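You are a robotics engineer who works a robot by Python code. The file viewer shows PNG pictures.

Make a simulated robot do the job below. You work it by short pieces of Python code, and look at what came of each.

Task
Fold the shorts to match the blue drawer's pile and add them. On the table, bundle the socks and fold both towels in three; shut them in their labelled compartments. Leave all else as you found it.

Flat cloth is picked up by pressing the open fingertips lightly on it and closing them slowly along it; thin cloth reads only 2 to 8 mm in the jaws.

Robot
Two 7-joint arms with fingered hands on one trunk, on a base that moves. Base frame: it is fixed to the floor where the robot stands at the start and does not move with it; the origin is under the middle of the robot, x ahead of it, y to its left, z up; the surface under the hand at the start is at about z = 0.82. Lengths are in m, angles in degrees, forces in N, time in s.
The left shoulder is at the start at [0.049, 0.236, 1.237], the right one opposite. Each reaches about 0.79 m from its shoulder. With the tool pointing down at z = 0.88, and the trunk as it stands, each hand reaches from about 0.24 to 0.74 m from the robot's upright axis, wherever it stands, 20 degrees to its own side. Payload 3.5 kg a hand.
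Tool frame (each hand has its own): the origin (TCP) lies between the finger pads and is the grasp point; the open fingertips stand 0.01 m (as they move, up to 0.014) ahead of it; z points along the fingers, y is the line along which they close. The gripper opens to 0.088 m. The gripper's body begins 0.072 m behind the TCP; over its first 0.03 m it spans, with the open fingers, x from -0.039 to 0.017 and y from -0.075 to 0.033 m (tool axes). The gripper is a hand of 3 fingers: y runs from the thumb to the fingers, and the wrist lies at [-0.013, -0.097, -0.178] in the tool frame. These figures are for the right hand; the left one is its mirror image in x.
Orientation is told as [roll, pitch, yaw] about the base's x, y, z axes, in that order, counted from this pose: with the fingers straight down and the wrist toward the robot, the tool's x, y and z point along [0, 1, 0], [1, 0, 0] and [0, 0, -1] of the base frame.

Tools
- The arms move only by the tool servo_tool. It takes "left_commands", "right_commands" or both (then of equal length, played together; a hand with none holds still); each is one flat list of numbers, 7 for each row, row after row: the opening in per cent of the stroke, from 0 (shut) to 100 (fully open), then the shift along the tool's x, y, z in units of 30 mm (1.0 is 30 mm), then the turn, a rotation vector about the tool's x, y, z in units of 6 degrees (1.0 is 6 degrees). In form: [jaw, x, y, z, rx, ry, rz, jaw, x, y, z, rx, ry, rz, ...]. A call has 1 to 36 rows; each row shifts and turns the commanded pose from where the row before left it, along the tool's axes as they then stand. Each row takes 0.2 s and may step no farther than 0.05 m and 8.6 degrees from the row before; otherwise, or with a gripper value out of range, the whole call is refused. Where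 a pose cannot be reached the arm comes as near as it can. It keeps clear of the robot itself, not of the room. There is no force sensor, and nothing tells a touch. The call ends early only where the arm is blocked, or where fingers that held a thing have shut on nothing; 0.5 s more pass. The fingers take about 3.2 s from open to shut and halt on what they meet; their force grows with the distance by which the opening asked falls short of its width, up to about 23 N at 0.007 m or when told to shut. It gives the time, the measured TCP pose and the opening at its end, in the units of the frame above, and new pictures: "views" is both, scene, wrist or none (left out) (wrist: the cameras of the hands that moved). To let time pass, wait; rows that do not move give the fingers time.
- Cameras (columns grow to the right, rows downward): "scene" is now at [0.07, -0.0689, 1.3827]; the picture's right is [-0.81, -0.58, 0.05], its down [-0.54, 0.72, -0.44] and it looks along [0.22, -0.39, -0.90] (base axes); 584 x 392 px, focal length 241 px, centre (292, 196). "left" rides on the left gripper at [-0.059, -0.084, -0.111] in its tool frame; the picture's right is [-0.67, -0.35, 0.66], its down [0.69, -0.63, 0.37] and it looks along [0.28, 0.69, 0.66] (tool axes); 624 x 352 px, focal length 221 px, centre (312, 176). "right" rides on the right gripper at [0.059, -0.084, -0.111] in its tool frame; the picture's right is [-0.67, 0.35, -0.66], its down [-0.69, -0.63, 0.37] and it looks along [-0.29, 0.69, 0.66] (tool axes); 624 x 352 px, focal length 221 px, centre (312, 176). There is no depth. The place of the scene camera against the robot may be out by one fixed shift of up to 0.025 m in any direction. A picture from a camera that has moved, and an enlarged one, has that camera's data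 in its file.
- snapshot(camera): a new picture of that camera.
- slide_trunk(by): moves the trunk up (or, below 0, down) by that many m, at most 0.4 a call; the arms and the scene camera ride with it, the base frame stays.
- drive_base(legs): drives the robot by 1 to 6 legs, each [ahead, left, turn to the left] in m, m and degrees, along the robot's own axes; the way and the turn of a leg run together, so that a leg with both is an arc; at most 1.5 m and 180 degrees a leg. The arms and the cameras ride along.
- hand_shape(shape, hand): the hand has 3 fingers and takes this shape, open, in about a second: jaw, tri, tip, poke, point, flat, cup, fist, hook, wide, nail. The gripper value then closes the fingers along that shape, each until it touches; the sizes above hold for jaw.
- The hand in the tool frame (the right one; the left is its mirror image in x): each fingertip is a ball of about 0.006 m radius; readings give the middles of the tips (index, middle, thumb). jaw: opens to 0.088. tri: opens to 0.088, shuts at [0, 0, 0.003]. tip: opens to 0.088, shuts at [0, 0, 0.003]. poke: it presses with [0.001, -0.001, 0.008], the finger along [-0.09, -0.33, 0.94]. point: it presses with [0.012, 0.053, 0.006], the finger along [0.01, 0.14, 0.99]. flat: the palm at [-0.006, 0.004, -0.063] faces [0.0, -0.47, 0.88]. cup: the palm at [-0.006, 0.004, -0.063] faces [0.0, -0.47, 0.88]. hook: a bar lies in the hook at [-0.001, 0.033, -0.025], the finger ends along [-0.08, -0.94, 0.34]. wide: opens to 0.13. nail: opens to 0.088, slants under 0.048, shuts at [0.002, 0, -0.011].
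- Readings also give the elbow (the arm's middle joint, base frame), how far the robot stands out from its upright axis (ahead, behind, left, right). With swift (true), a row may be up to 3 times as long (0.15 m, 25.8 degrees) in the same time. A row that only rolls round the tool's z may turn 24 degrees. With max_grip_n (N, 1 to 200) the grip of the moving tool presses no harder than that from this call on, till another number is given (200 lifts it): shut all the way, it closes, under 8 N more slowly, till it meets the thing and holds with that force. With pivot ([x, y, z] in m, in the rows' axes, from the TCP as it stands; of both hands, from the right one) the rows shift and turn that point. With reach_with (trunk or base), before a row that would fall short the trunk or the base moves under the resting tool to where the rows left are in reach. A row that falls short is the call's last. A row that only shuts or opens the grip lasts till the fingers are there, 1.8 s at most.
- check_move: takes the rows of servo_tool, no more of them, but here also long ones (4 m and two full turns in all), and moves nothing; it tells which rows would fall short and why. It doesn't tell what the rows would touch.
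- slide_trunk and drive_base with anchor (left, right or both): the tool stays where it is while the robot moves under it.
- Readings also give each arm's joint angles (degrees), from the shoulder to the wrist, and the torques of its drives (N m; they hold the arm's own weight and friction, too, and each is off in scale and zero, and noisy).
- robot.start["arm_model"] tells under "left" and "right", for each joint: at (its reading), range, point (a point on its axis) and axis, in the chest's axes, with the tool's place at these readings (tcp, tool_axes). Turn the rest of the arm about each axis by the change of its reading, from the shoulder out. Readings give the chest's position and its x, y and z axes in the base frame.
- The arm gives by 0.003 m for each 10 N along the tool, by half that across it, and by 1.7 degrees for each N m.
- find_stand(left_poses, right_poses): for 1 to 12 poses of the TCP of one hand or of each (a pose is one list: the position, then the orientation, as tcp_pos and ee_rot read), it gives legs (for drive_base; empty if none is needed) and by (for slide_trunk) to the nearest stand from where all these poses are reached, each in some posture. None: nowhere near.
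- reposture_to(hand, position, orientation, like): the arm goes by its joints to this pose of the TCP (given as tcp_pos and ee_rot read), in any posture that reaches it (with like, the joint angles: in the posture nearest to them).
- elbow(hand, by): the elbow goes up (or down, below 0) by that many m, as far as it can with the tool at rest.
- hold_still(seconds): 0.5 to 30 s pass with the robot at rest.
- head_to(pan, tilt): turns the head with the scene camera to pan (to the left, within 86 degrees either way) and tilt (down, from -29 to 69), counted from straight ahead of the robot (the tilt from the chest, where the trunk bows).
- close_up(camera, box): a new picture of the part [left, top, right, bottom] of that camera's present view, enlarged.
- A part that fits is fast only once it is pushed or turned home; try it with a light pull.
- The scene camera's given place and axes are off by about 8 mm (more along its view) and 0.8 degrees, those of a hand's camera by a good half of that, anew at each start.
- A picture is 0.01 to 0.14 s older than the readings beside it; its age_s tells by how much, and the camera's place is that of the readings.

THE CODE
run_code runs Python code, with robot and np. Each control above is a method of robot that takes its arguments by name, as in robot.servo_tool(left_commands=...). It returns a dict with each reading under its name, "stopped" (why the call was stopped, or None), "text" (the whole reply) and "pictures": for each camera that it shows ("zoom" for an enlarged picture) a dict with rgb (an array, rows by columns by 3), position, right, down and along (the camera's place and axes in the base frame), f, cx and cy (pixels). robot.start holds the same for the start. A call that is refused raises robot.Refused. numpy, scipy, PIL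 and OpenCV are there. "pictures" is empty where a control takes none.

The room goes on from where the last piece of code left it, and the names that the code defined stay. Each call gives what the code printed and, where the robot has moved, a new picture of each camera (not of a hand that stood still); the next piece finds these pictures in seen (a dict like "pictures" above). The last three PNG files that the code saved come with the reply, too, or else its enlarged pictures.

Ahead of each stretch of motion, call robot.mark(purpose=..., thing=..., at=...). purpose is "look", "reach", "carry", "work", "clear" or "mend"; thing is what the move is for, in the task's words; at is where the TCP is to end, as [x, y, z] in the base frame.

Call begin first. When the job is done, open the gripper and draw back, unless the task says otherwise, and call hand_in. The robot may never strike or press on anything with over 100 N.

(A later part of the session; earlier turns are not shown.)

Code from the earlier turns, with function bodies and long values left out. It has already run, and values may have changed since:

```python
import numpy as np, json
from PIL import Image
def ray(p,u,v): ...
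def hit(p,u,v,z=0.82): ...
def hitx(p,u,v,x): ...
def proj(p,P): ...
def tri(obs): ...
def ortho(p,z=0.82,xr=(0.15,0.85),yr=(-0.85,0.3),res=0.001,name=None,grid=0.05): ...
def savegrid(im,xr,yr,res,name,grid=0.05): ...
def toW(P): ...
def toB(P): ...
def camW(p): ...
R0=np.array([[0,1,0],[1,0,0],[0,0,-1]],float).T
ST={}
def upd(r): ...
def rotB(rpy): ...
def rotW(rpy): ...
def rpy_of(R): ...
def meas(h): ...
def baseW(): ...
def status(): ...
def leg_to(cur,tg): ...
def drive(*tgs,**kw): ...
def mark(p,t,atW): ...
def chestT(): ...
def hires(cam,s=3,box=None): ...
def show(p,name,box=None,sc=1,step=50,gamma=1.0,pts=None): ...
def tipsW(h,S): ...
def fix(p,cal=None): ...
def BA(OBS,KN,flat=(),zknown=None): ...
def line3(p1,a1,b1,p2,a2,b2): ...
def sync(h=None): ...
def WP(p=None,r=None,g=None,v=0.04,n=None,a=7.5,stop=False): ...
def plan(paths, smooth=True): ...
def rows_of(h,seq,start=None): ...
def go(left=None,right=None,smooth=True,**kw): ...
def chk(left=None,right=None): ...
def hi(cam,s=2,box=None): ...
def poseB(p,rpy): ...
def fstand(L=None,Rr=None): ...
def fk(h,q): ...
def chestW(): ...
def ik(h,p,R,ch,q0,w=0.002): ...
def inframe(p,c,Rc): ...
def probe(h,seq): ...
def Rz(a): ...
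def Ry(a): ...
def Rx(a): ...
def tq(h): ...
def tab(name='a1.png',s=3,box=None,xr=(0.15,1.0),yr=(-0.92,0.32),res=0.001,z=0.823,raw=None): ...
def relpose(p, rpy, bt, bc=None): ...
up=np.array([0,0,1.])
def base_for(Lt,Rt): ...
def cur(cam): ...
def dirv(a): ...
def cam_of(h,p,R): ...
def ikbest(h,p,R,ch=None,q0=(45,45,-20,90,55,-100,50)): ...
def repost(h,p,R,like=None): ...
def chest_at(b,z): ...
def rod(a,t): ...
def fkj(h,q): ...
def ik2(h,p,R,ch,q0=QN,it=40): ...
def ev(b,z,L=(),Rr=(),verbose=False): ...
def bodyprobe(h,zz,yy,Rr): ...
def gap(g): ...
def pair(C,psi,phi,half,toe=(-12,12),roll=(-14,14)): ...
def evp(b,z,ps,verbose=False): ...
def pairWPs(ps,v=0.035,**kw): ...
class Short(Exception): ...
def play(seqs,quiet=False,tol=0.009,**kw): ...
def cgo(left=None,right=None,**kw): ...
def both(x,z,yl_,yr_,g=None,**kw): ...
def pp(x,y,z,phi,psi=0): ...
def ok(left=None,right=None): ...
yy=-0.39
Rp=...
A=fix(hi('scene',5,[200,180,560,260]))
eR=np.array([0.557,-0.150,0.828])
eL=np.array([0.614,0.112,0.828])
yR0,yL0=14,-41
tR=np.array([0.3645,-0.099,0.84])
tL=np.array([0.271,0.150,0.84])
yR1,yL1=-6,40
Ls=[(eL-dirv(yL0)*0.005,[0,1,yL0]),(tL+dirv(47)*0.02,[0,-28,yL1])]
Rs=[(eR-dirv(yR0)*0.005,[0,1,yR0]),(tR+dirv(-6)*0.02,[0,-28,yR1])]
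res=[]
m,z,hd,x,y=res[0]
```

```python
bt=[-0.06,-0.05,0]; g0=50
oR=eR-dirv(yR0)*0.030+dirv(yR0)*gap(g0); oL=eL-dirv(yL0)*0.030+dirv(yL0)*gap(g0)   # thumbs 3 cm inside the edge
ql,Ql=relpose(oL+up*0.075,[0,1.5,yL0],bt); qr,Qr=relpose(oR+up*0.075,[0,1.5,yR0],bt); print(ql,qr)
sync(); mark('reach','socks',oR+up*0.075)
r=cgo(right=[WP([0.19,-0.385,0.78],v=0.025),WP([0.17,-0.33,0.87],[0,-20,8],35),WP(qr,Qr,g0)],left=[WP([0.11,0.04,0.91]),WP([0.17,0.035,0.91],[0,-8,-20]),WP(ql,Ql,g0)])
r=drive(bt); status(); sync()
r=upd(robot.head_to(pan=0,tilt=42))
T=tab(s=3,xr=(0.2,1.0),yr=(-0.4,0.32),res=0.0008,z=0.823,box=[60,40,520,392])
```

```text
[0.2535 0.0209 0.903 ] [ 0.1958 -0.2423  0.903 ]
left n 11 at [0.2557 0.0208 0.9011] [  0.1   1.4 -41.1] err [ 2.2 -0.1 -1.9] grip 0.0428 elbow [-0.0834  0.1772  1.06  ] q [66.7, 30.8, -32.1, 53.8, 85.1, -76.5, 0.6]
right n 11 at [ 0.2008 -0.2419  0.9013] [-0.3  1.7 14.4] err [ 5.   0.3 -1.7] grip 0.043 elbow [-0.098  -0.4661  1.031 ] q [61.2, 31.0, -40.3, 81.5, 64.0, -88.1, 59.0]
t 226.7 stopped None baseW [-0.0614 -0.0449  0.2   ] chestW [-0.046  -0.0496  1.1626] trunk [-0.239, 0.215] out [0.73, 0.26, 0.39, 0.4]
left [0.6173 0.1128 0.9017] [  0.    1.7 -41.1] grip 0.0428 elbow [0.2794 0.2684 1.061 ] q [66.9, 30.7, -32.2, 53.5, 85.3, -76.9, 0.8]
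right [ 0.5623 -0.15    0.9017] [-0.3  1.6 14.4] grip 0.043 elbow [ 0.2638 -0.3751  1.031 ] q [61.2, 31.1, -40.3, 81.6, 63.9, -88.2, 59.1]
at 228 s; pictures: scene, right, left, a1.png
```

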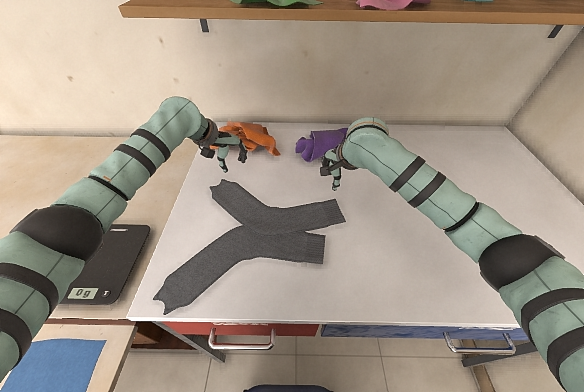

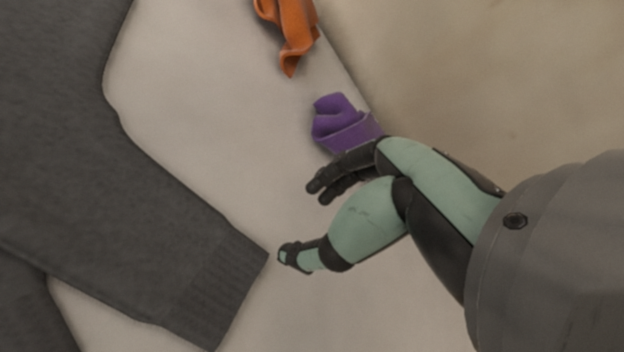

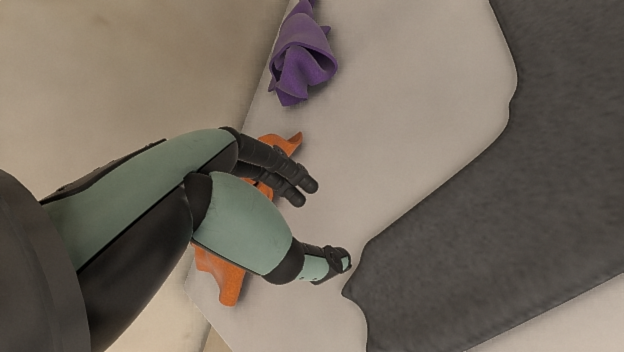

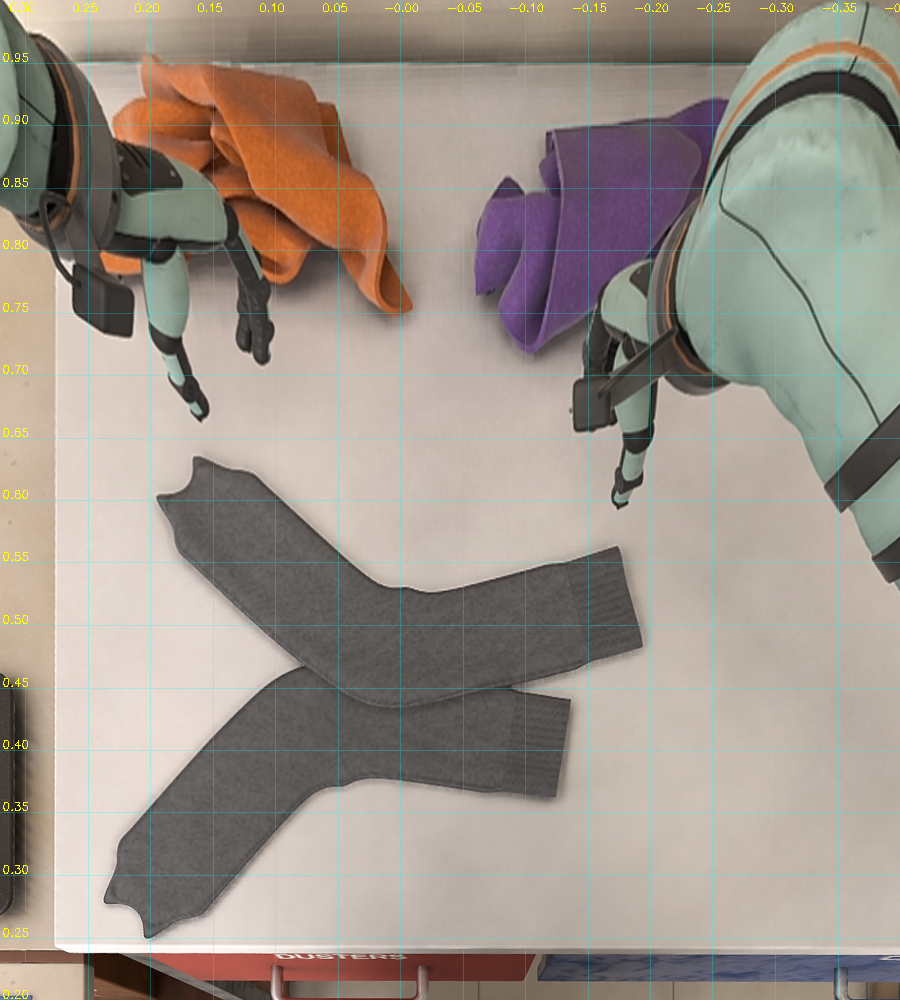

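```python
sync()
oR[2]=oL[2]=0.8285
r=cgo(right=[WP(oR+up*0.02,[0,2.5,yR0],g0,v=0.03),WP(oR,v=0.008,stop=True)],left=[WP(oL+up*0.02,[0,2.5,yL0],g0,v=0.03),WP(oL,v=0.008)]); tq('left');tq('right')
mark('work','socks',oR+up*0.05)
cR=oR-dirv(yR0)*(gap(g0)-0.008); cL=oL-dirv(yL0)*(gap(g0)-0.008)
r=go(right=[WP(cR,[0,4,yR0],0,n=10,stop=True),WP(n=3,stop=True)],left=[WP(cL,[0,4,yL0],0,n=10),WP(n=3)],smooth=False,quiet=True)
r=go(right=[WP(cR+[-0.008,0.002,0.05],v=0.02)],left=[WP(cL+[-0.012,0.002,0.05],v=0.02)]); tq('left');tq('right')
def hands(name='a1.png',gamma=0.7):
    A=hi('left',3,[200,90,480,340]); B=hi('right',3,[150,90,420,340]); 
    im=np.hstack([A['rgb'],B['rgb']]); Image.fromarray((255*(im/255.)**gamma).astype(np.uint8)).save(name)
hands()
```

```text
left n 5 at [0.6127 0.112  0.8313] [ -0.    2.2 -41.1] err [-0.1 -1.   2.8] grip 0.0428 elbow [0.2731 0.2501 1.036 ] q [63.7, 26.0, -32.6, 45.1, 81.6, -67.8, -8.7]
right n 5 at [ 0.5552 -0.1501  0.831 ] [ 0.   2.3 13.9] err [-0.3  0.3  2.5] grip 0.0433 elbow [ 0.2484 -0.368   1.002 ] q [56.0, 28.2, -43.1, 76.4, 56.1, -78.2, 55.6]
left tips [[-0.0058, 0.0286, 0.0042], [0.0083, 0.0276, 0.0034], [0.0006, -0.0294, 0.0025]] tq [13.14, 3.16, 2.66, 1.64, -0.03, -0.13, -0.05] tipsW z [np.float64(0.826), np.float64(0.8268), np.float64(0.8299)]
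right tips [[0.0047, 0.0282, 0.0031], [-0.0104, 0.0283, 0.003], [0.0001, -0.0285, 0.0023]] tq [11.54, 1.77, 3.47, 2.95, 0.13, -0.03, 0.06] tipsW z [np.float64(0.8268), np.float64(0.8269), np.float64(0.8298)]
left n 3 at [0.585  0.1287 0.8788] [  0.    4.2 -41. ] err [-0.4  0.3  0.3] grip 0.004 elbow [0.2596 0.2951 1.039 ] q [60.5, 34.4, -32.5, 63.9, 84.6, -79.6, 6.1]
right n 3 at [ 0.5276 -0.1531  0.8786] [-0.2  4.  13.8] err [-0.1  0.2  0.1] grip 0.0048 elbow [ 0.2477 -0.3879  1.012 ] q [56.2, 32.2, -40.7, 88.6, 63.9, -92.1, 64.0]
left tips [[-0.0041, 0.0073, 0.0028], [0.0088, 0.0036, 0.0022], [-0.0007, -0.0027, -0.0001]] tq [15.71, 4.17, 6.1, 2.44, 0.24, 0.25, 0.03] tipsW z [np.float64(0.8755), np.float64(0.8763), np.float64(0.8791)]
right tips [[0.0043, 0.0073, 0.0026], [-0.0086, 0.0083, 0.0026], [-0.0027, -0.0003, -0.0009]] tq [14.44, 2.48, 5.06, 3.13, -0.14, 0.16, -0.06] tipsW z [np.float64(0.8755), np.float64(0.8755), np.float64(0.8795)]
at 233 s; pictures: scene, right, left, a1.png
```

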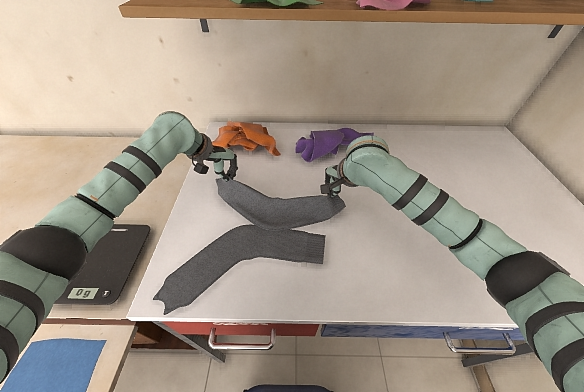

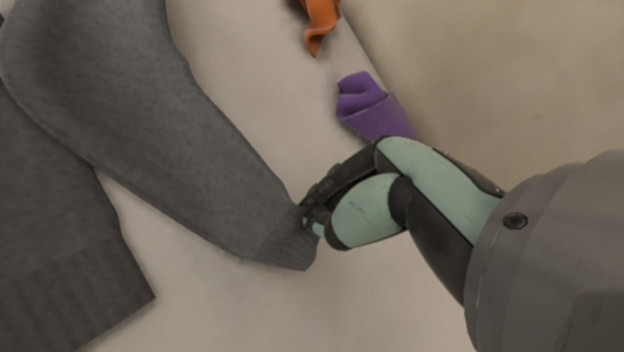

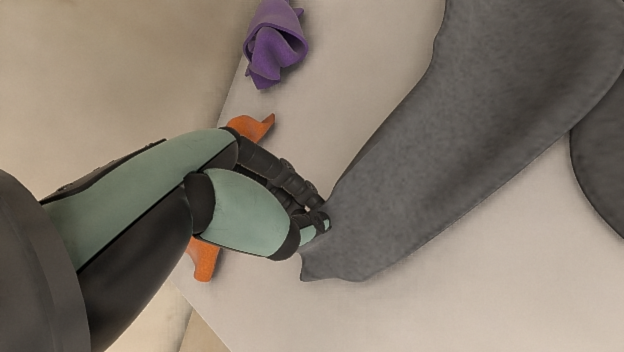

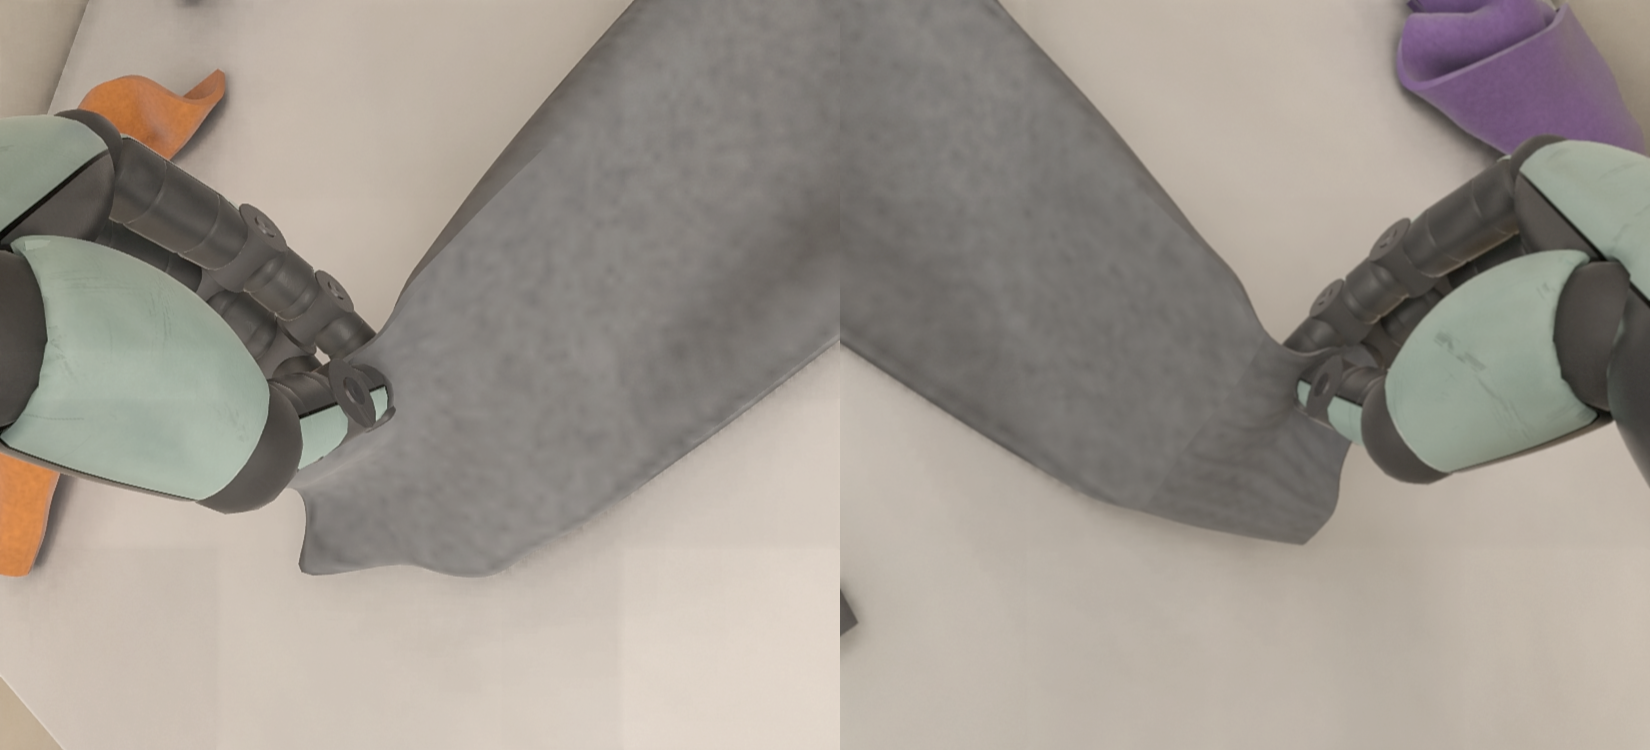

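```python
nA=20.4; n_=dirv(nA); fR=np.array([0.376,-0.10,0]); fL=np.array([0.28,0.158,0])
def so(d,h,phi,toe=0): return (fL+n_*d+up*(0.82+h),Rz(nA+toe)@Ry(phi)@R0),(fR+n_*d+up*(0.82+h),Rz(nA-toe)@Ry(phi)@R0)
ps=[so(0.14,0.17,-5),so(0.075,0.10,-12,3),so(0.008,0.028,-22,7)]
print(evp(baseW(),1.163,ps,True))
mark('work','socks',ps[0][1][0])
r=cgo(left=[WP([0.555,0.14,0.955],[0,0,-22],v=0.025),WP([0.49,0.175,1.0],[0,-3,0],v=0.03),WP(*ps[0][0],v=0.025)],right=[WP([0.515,-0.135,0.955],[0,0,12],v=0.025),WP([0.51,-0.098,1.0],[0,-3,15]),WP(*ps[0][1],v=0.025)])
A=fix(hi('scene',4,[130,130,370,330]));show(A,'a2.png')
```

```text
left [  48.   60.  -32.  130.   85. -131.  124.] 24.2 elbow [0.1773 0.4221 1.0675]
right [  62.   18.  -30.   95.   61. -109.   67.] 41.1 elbow [ 0.2648 -0.3056  1.0137]
left [  14.   10.  -14.  140.   27. -132.   79.] 14.0 elbow [0.0508 0.2379 0.8651]
right [  42.   20.  -35.  114.   43. -102.   69.] 40.5 elbow [ 0.1925 -0.3404  0.9364]
left [  -2.   22.  -39.  139.   -8. -112.   96.] 15.1 elbow [-0.0433  0.293   0.873 ]
right [ 21.  24. -43. 123.  11. -83.  70.] 31.1 elbow [ 0.088  -0.3768  0.8883]
[np.float64(24.0), np.float64(14.0), np.float64(15.0)]
left n 11 at [0.4105 0.2066 0.9909] [ 0.1 -5.2 20.2] err [-0.7 -0.2  0.9] grip 0.0 elbow [0.1744 0.4302 1.097 ] q [50.8, 66.5, -36.0, 131.9, 84.5, -124.6, 124.4]
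right n 11 at [ 0.507  -0.0503  0.9913] [-0.1 -5.  20.5] err [-0.2  0.9  1.3] grip 0.0046 elbow [ 0.2825 -0.3378  1.051 ] q [67.6, 25.6, -41.4, 96.3, 66.7, -102.8, 74.6]
at 237 s; pictures: scene, right, left, a2.png
```

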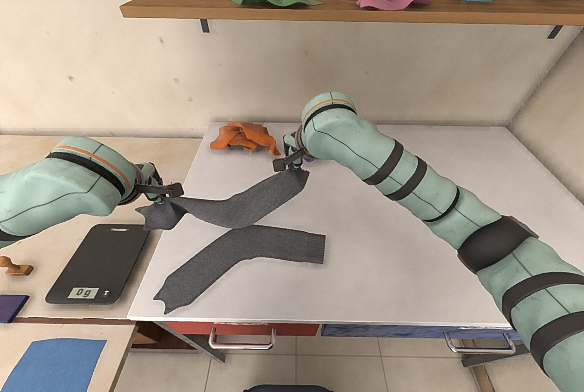

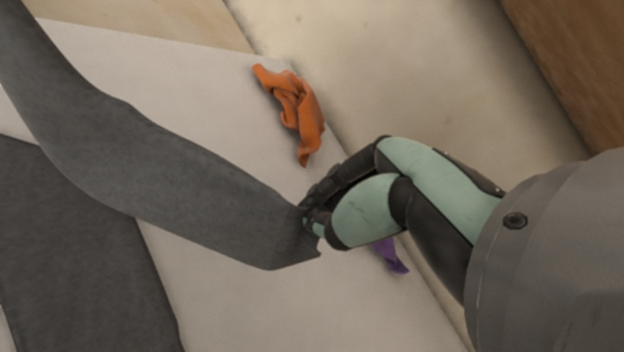

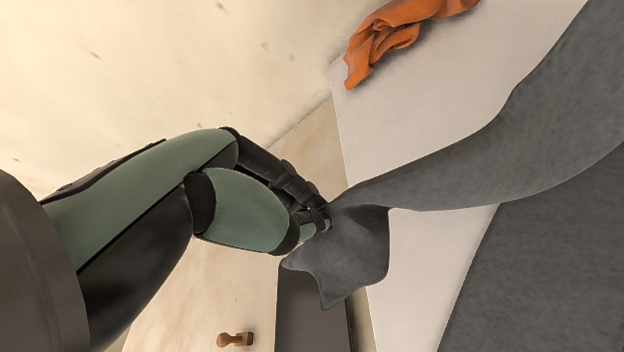

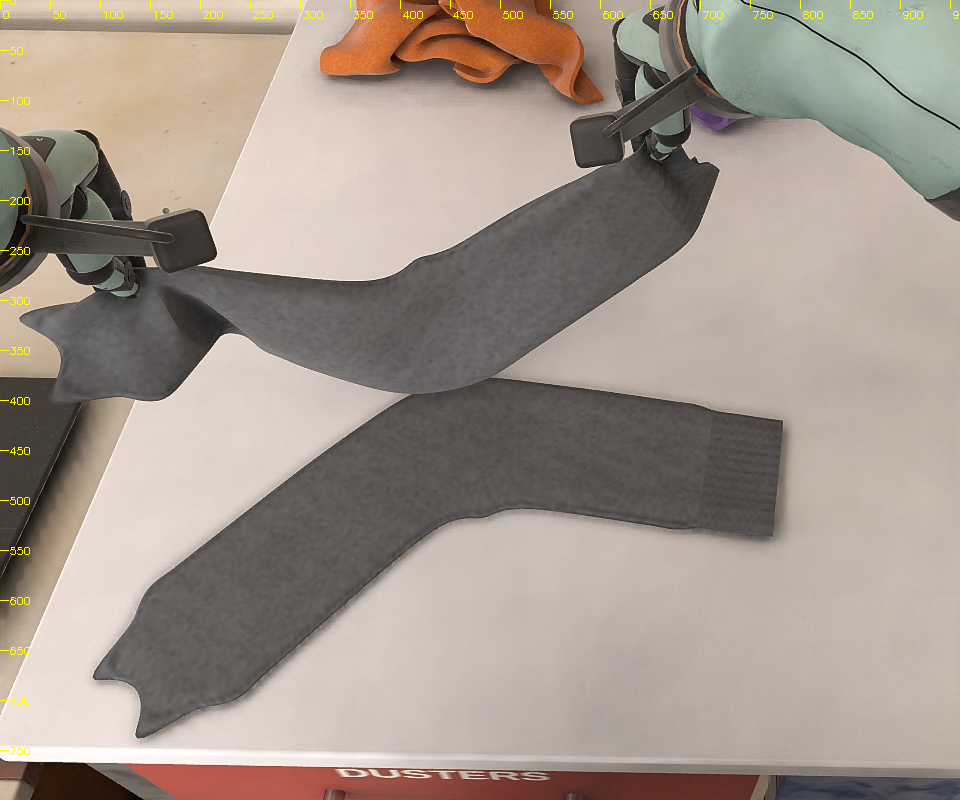

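```python
ps=[so(0.135,0.14,-7),so(0.075,0.09,-12,4)]
r=cgo(**pairWPs(ps,v=0.018))
if toW(ST['left_elbow'])[2]>0.93:
    ps=[so(0.035,0.052,-18,7),so(0.006,0.026,-22,9)]
    mark('work','socks',ps[1][1][0])
    r=cgo(**pairWPs(ps,v=0.015))
T=tab(s=4,box=[110,170,380,350],xr=(0.15,0.65),yr=(-0.25,0.32),res=0.0007,z=0.826,raw='a2.png')
```

```text
left n 7 at [0.3498 0.1832 0.9105] [  0.  -11.9  24.4] err [-0.5 -0.9  0.5] grip 0.0 elbow [0.1505 0.4153 1.027 ] q [38.6, 58.3, -48.7, 142.2, 65.5, -138.9, 144.9]
right n 7 at [ 0.4459 -0.074   0.9111] [ -0.1 -11.7  16.5] err [-0.4 -0.2  1.1] grip 0.0046 elbow [ 0.2256 -0.3795  0.978 ] q [50.0, 29.1, -47.2, 113.9, 46.0, -99.3, 83.3]
left n 7 at [0.2855 0.1599 0.8466] [  0.  -22.1  29.2] err [-0.1 -0.2  0.6] grip 0.0 elbow [0.0608 0.3645 0.92  ] q [16.4, 40.8, -57.4, 140.6, 24.8, -145.2, 141.1]
right n 7 at [ 0.3809 -0.0982  0.8476] [ -0.2 -21.8  11.7] err [-0.7 -0.3  1.6] grip 0.0042 elbow [ 0.1535 -0.4151  0.932 ] q [34.5, 33.2, -58.4, 124.0, 15.7, -93.7, 93.9]
at 242 s; pictures: scene, right, left, a1.png, a2.png
```

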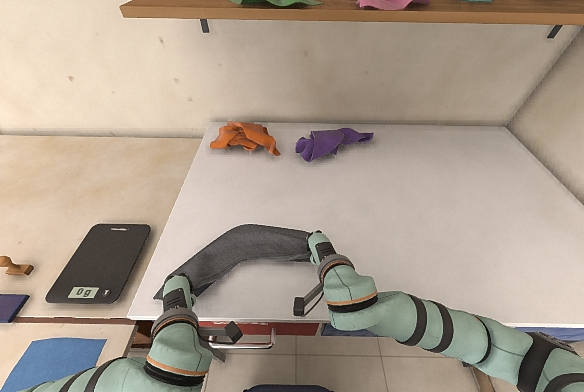

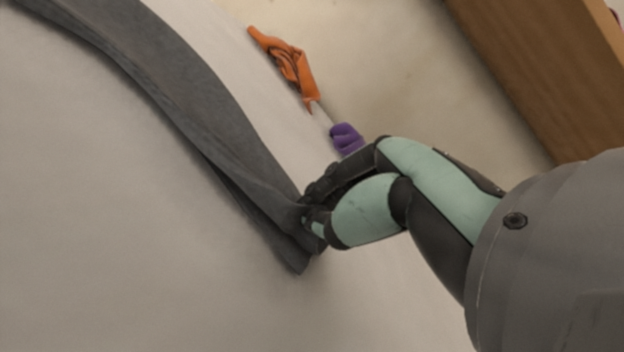

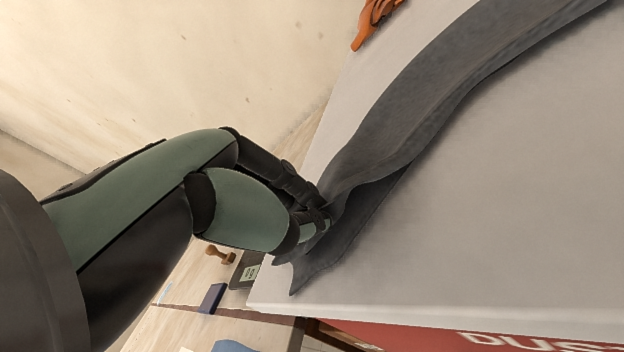

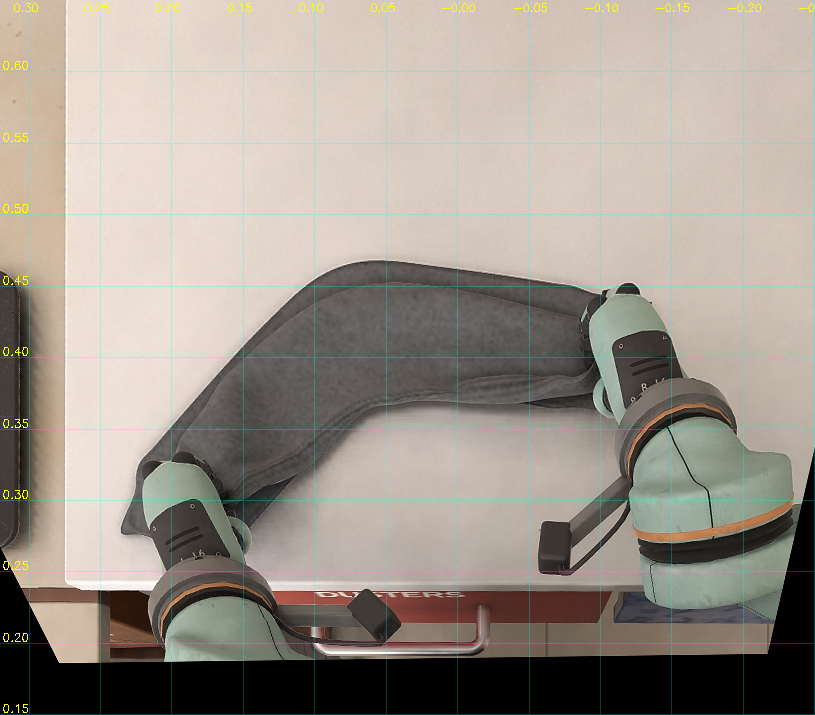

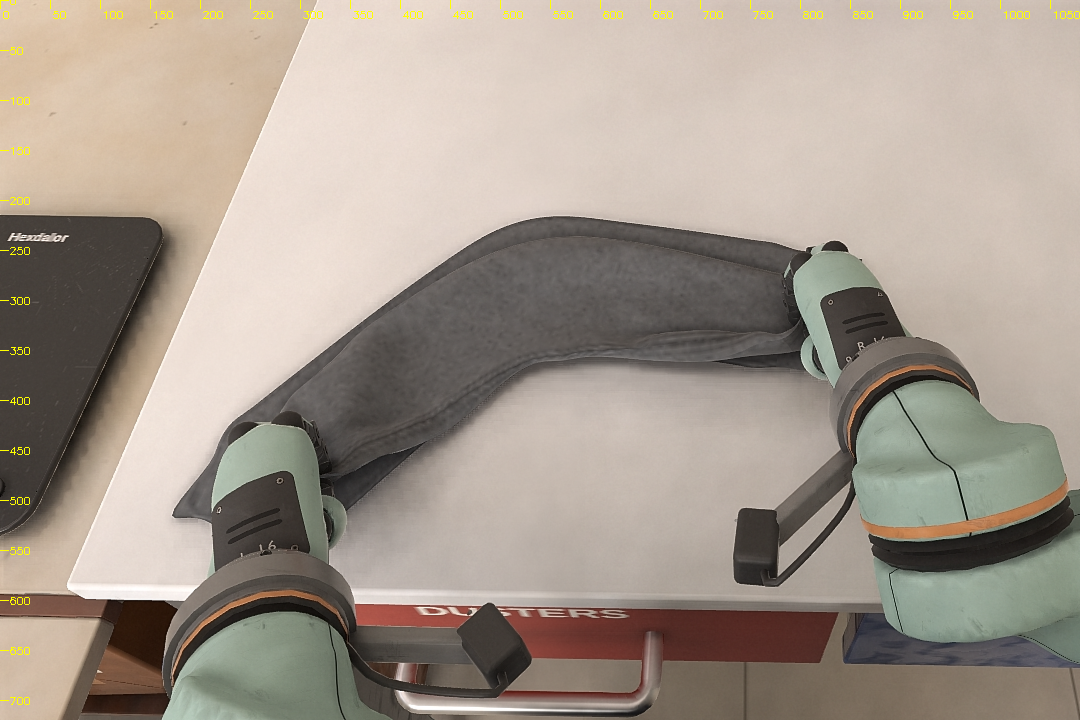

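```python
(pl_,_),(pr_,_)=ps[1]
mark('clear','socks',[0.40,-0.22,0.93])
r=cgo(left=[WP(pl_+[-0.002,0,0.003],g=30,n=5,stop=True),WP(pl_+[-0.012,-0.003,0.04],[0,-14,22],v=0.015),WP([0.33,0.22,0.925],[0,-3,-25],55)],
      right=[WP(pr_+[-0.002,0,0.003],g=30,n=5),WP(pr_+[-0.014,-0.003,0.04],v=0.015),WP([0.40,-0.22,0.93],[0,-5,25],55)])
T=tab(s=4,box=[110,170,380,350],xr=(0.15,0.65),yr=(-0.25,0.32),res=0.0007,z=0.826,raw='a2.png')
```

```text
15 rows: left hand would fall short: row 7, 8, 9, 10, 11, 12, 13, 14, 15 (row 7: joint 4 at its end (1 is at the shoulder); short by 0.012 m and 3.0 degrees; another posture of the arm reaches the last pose; with reach_with the robot looks for a place from which the rows are in reach)
left fingertips at the last pose, as now bent (base frame): [[0.378, 0.115, 0.922], [0.384, 0.128, 0.924], [0.373, 0.124, 0.925]]
right fingertips at the last pose, as now bent (base frame): [[0.332, -0.311, 0.929], [0.337, -0.326, 0.929], [0.327, -0.32, 0.932]]
Traceback (most recent call last):
  File "code81", line 4, in <module>
    r=cgo(left=[WP(pl_+[-0.002,0,0.003],g=30,n=5,stop=True),WP(pl_+[-0.012,-0.003,0.04],[0,-14,22],v=0.015),WP([0.33,0.22,0.925],[0,-3,-25],55)],
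  File "code57", line 24, in cgo
    print(N,'rows:',r['text'][:700]); raise Short()
                                      ^^^^^^^^^^^^^
Short
at 242 s; pictures: scene
```

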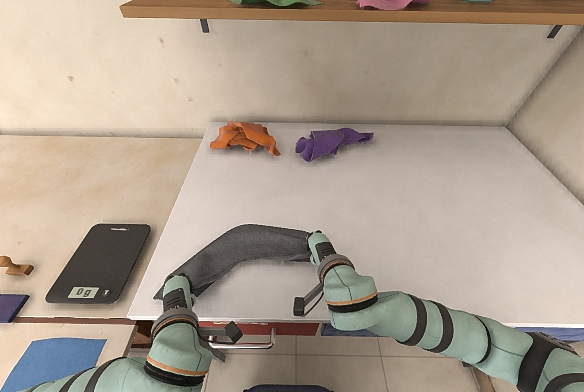

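```python
bt=[-0.16,-0.05,-14]
print(ev(bt,1.20,[([0.262,0.215,0.83],[0,-3,-43]),([0.38,0.09,1.0],[0,0,-68]),([0.40,-0.125,0.85],[0,8,-92])],[],True))
r=cgo(left=[WP(pl_+[0,0,0.004],g=30,n=5,stop=True)],right=[WP(pr_+[0,0,0.004],g=30,n=5,stop=True)],quiet=True)
r=upd(robot.slide_trunk(by=0.04))
r=drive(bt); status(); sync()
T=tab(s=4,box=[60,130,360,340],xr=(0.15,0.65),yr=(-0.25,0.32),res=0.0007,z=0.826,raw='a2.png')
```

```text
left [-15.  52.   3. 118.  77. -60.  -0.] 35.7 elbow [-0.0653  0.4212  1.0185]
left [  36.   51.   -9.  102.  108. -101.    9.] 51.5 elbow [0.1486 0.3415 1.0548]
left [ 55.  13. -23.  57.  82. -95. -23.] 34.8 elbow [0.1891 0.1226 1.0275]
34.81530342510941
t 247.5 stopped None baseW [ -0.1602  -0.0592 -14.2   ] chestW [-0.1586 -0.0535  1.203 ] trunk [-0.279, 0.176] out [0.48, 0.26, 0.31, 0.32]
left [0.228  0.0643 0.889 ] [  0.  -21.7  15.1] grip 0.0258 elbow [-0.1468  0.1886  0.91  ] q [-15.5, 2.5, -28.9, 137.5, -22.6, -90.4, 70.3]
right [ 0.2589 -0.2087  0.8891] [ -0.1 -21.8  -2.8] grip 0.0239 elbow [-0.1434 -0.3137  0.901 ] q [8.2, 4.7, -32.0, 120.3, 3.9, -78.1, 46.8]
at 247 s; pictures: scene, right, left, a1.png, a2.png
```

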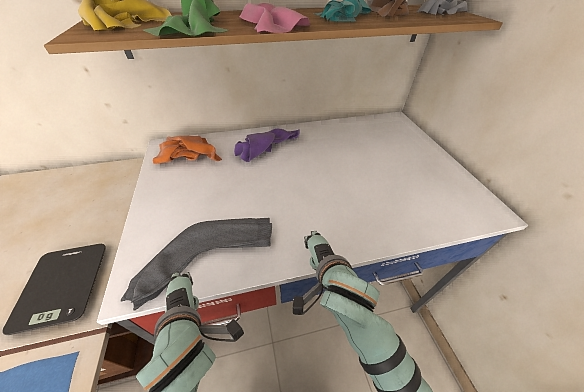

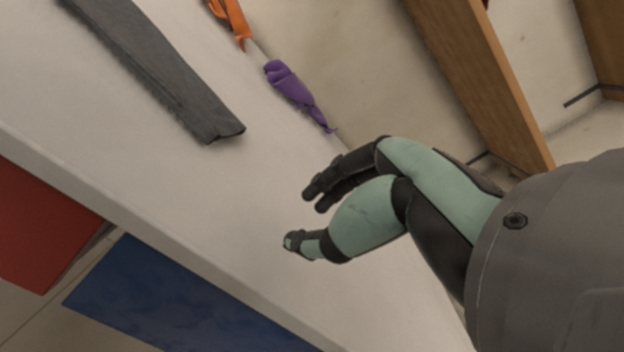

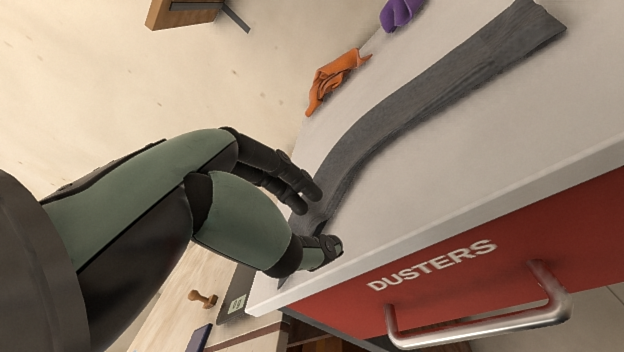

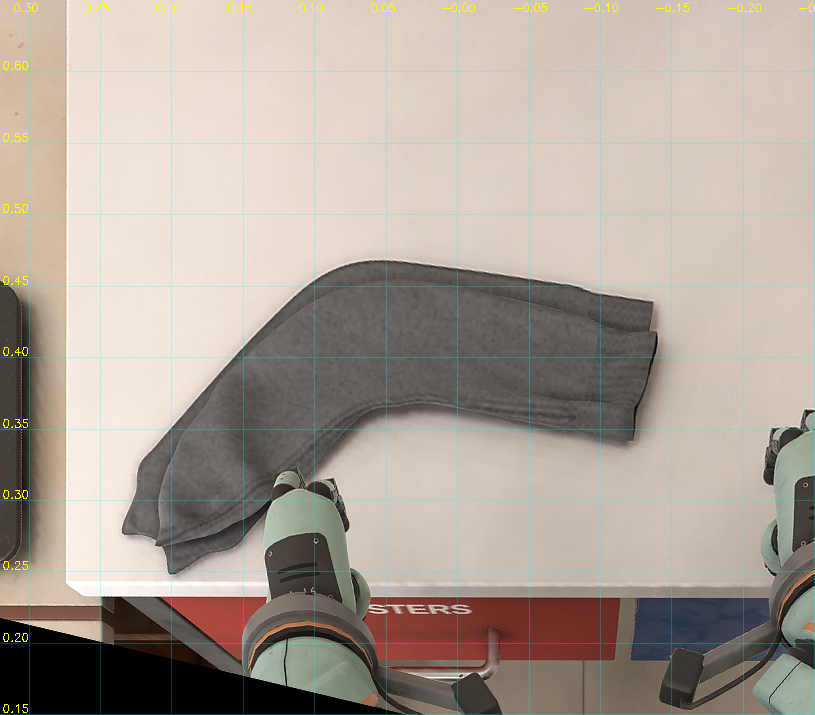

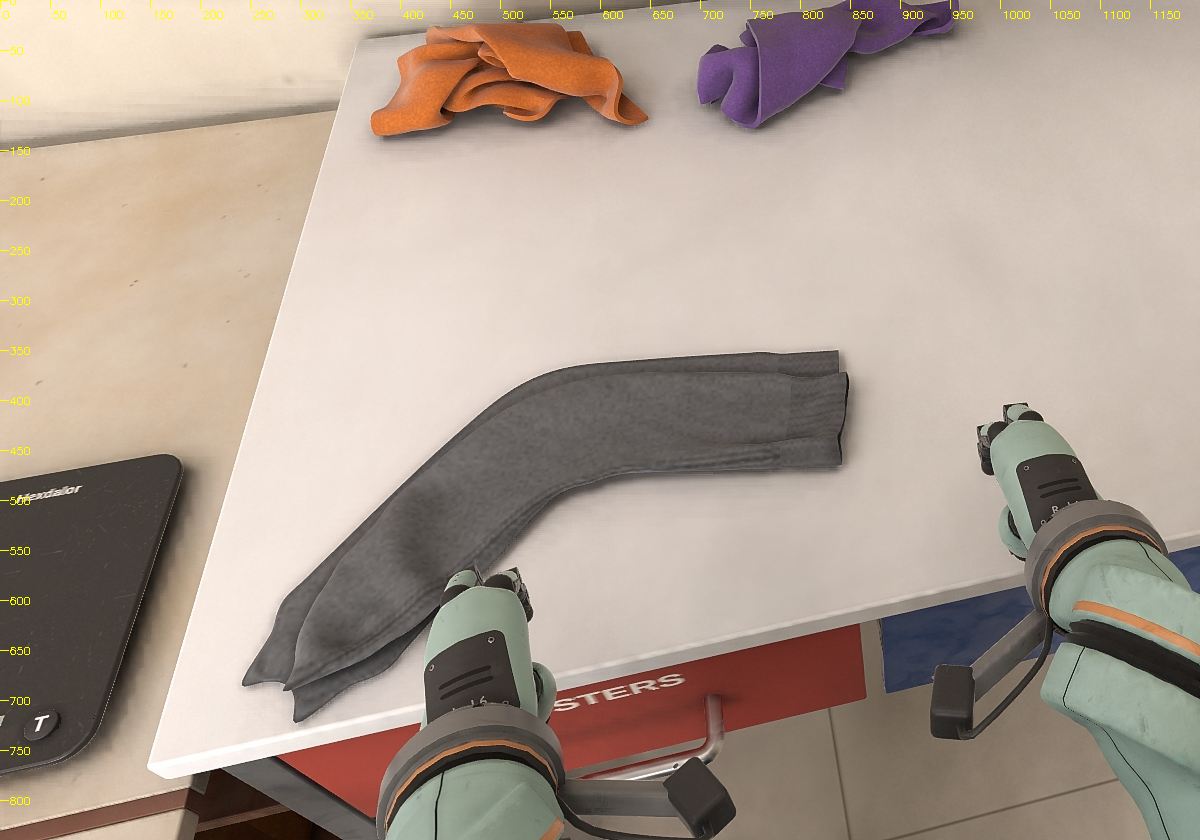

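```python
ya=-46; f_=np.array([0.304,0.177,0.8305]); g1=60; o=f_-dirv(ya)*gap(g1)
mark('reach','socks',o)
r=cgo(left=[WP([0.27,0.15,0.895],[0,-10,-15],g1),WP(o+up*0.04,[0,-5,ya]),WP(o,v=0.01,stop=True)],right=[WP([0.30,-0.25,0.91],[0,-15,10],55),WP([0.33,-0.30,0.93],[0,-10,20]),None]); tq('left')
hands()
```

```text
left n 14 at [0.2786 0.2007 0.8329] [  0.2  -5.3 -45.9] err [-2.6  0.1  2.4] grip 0.0517 elbow [-0.0506  0.4145  1.024 ] q [-12.6, 53.2, 0.6, 115.6, 79.8, -57.1, -5.7]
right n 14 at [ 0.3265 -0.299   0.9322] [ -0.2 -10.3  19.9] err [-3.5  1.   2.2] grip 0.0473 elbow [-0.0374 -0.4338  0.969 ] q [32.3, 24.5, -17.4, 105.3, 59.8, -86.3, 26.7]
left tips [[-0.0054, 0.0321, 0.0044], [0.0095, 0.0326, 0.0031], [0.0, -0.0332, 0.0024]] tq [1.72, 6.08, 4.46, 1.79, 0.11, 0.03, -0.06] tipsW z [np.float64(0.8315), np.float64(0.8329), np.float64(0.8274)]
at 251 s; pictures: scene, right, left, a1.png
```

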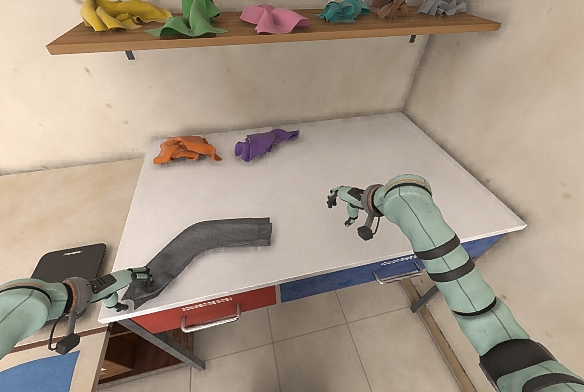

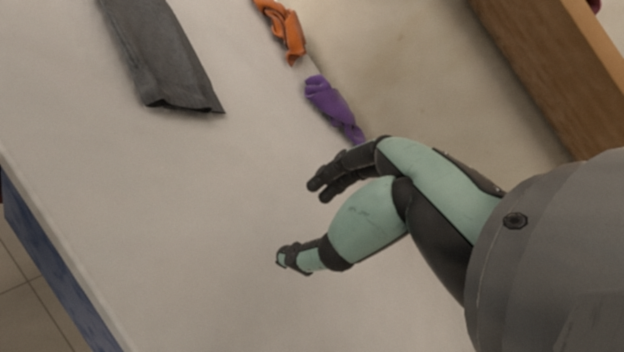

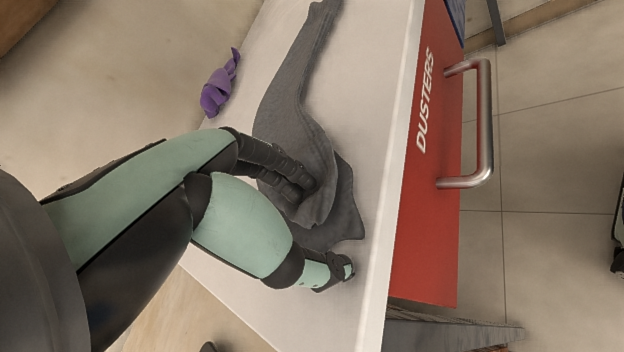

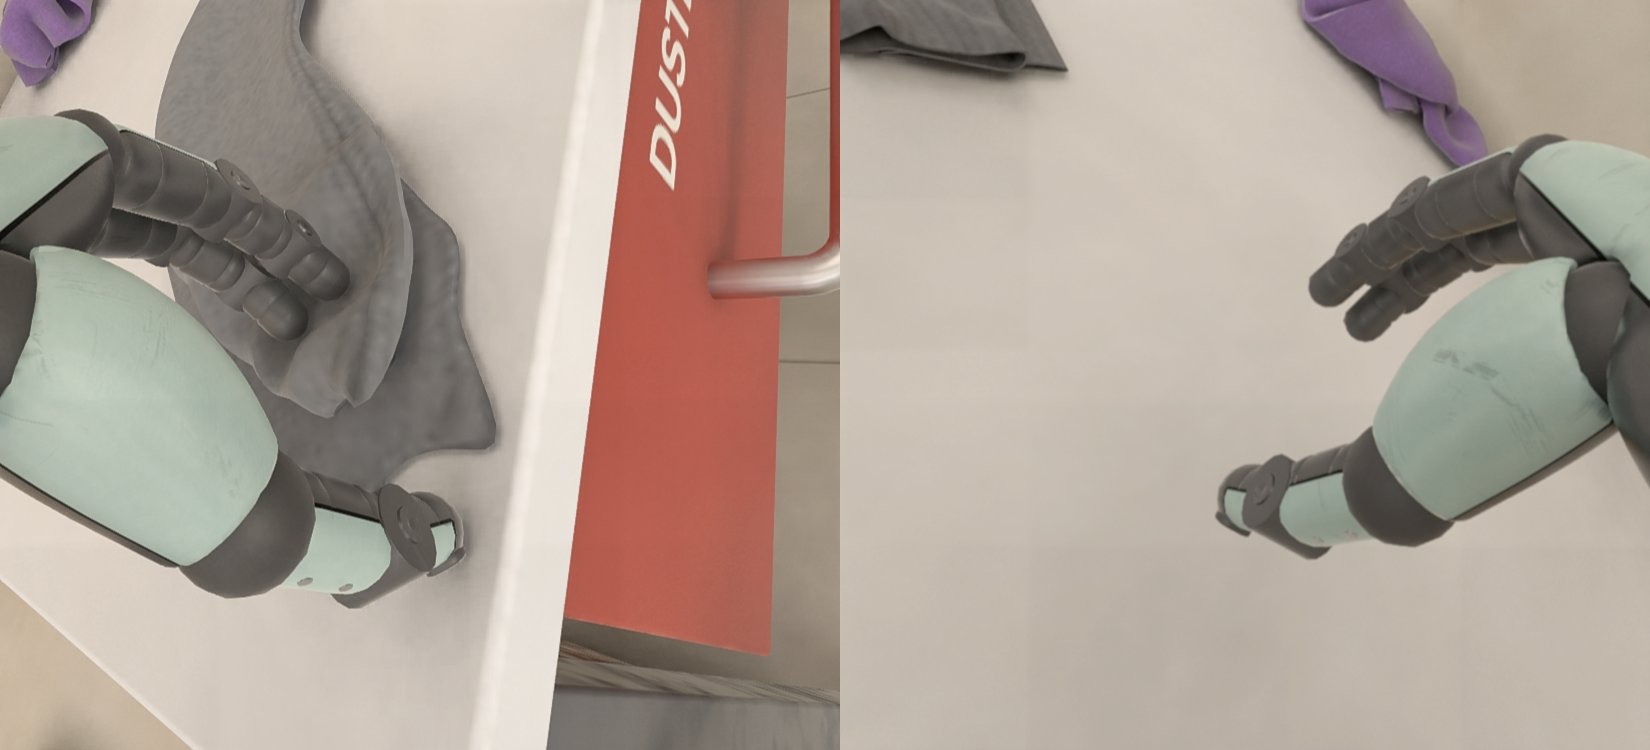

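```python
mark('work','socks',[0.32,0.16,0.89])
def sweep(f_,ya,g1,t0,t1,t2,z=0.8305,side=1):
    # side=1: fingers stay at f_, thumb sweeps; side=-1: thumb stays at f_
    f_=np.array([f_[0],f_[1],z]); gm=g1*0.4
    return [WP(f_-side*dirv(ya)*gap(gm),[0,t1,ya],gm,n=int(np.ceil((g1-gm)/5.2)),stop=True),WP(f_-side*dirv(ya)*0.009,[0,t2,ya],0,n=int(np.ceil(gm/5.2)),stop=True),WP(n=3,stop=True)]
r=go(left=sweep(f_,ya,g1,-5,-11,-14),smooth=False)
r=go(left=[WP([0.315,0.165,0.885],[0,-8,ya],v=0.02)]); tq('left')
hands()
```

```text
left n 15 at [0.2947 0.1844 0.8329] [ -0.1 -14.2 -45.8] err [-3.   0.9  2.4] grip 0.0048 elbow [-0.0583  0.401   1.005 ] q [-12.4, 48.4, 1.2, 112.8, 82.4, -49.2, -16.6]
left n 4 at [0.3124 0.166  0.8866] [ -0.1  -8.2 -45.7] err [-2.6  1.   1.6] grip 0.0034 elbow [-0.0093  0.4115  1.029 ] q [-3.9, 55.5, -0.2, 118.5, 80.5, -62.1, 5.1]
left tips [[-0.0042, 0.0068, 0.0027], [0.0098, 0.0051, 0.003], [-0.0005, -0.0048, 0.0011]] tq [3.94, 6.48, 6.57, 2.99, 0.09, 0.4, -0.04] tipsW z [np.float64(0.8849), np.float64(0.8843), np.float64(0.8848)]
at 255 s; pictures: scene, left, a1.png
```

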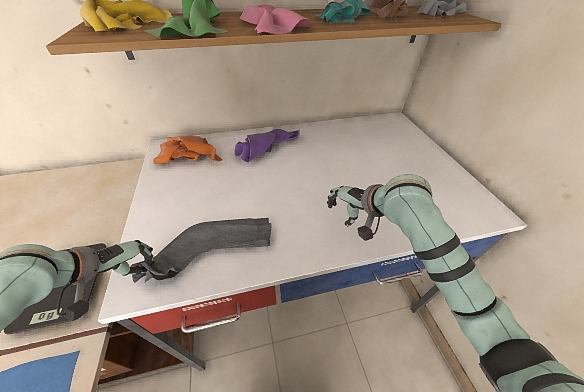

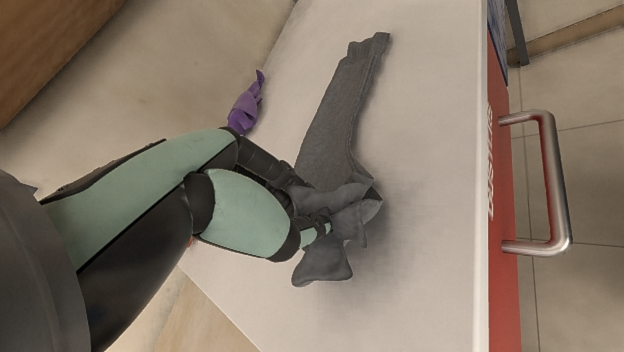

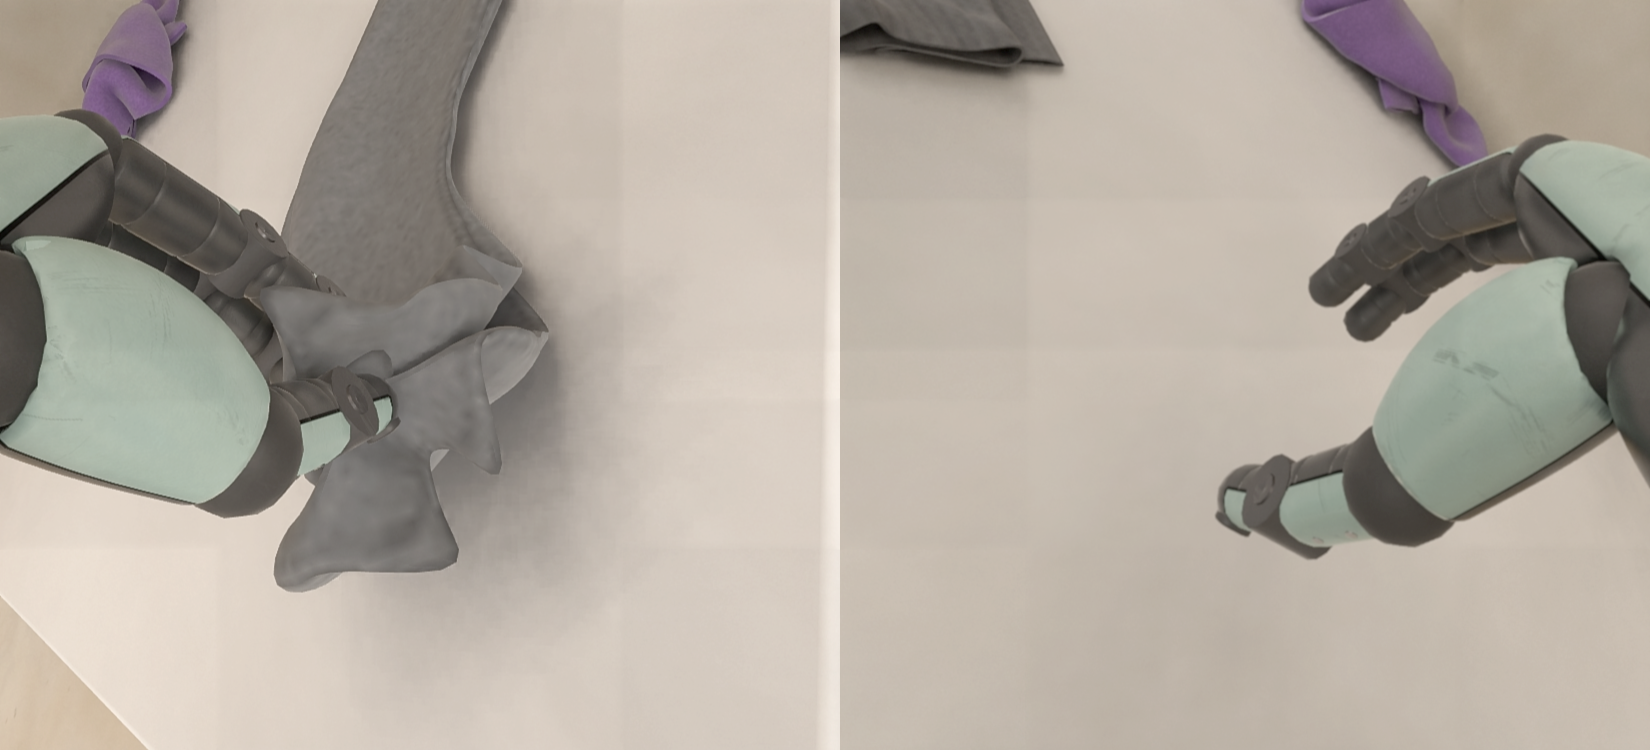

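```python
C0=np.array([0.348,0.034,0.826]); m_=np.array([0.28,-0.96,0])
def arc(a,rad): return C0+m_*(-np.cos(np.radians(a))*rad)+up*np.sin(np.radians(a))*rad
sync()
Lp=[WP(arc(55,0.135),[0,-3,-58],v=0.025),WP(arc(90,0.135),[0,2,-72],v=0.025),WP(arc(125,0.132),[0,8,-85],v=0.022),WP(arc(155,0.133),[0,16,-94],v=0.018),WP(arc(168,0.138),[0,20,-96],v=0.015)]
print([w['p'] for w in Lp])
mark('work','socks',Lp[-1]['p'])
r=cgo(left=Lp)
T=tab(s=4,box=[110,130,360,340],xr=(0.2,0.6),yr=(-0.25,0.25),res=0.0006,z=0.83,raw='a2.png'); hands('a3.png')
```

```text
[array([0.3263, 0.1083, 0.9366]), array([0.348, 0.034, 0.961]), array([ 0.3692, -0.0387,  0.9341]), array([ 0.3818, -0.0817,  0.8822]), array([ 0.3858, -0.0956,  0.8547])]
left n 19 at [ 0.3843 -0.0974  0.8543] [  0.1  20.1 -96. ] err [-1.5 -1.9 -0.4] grip 0.0023 elbow [0.2137 0.1537 1.061 ] q [59.3, 24.1, -45.5, 65.5, 93.6, -95.5, -12.8]
at 260 s; pictures: scene, left, a1.png, a2.png, a3.png
```

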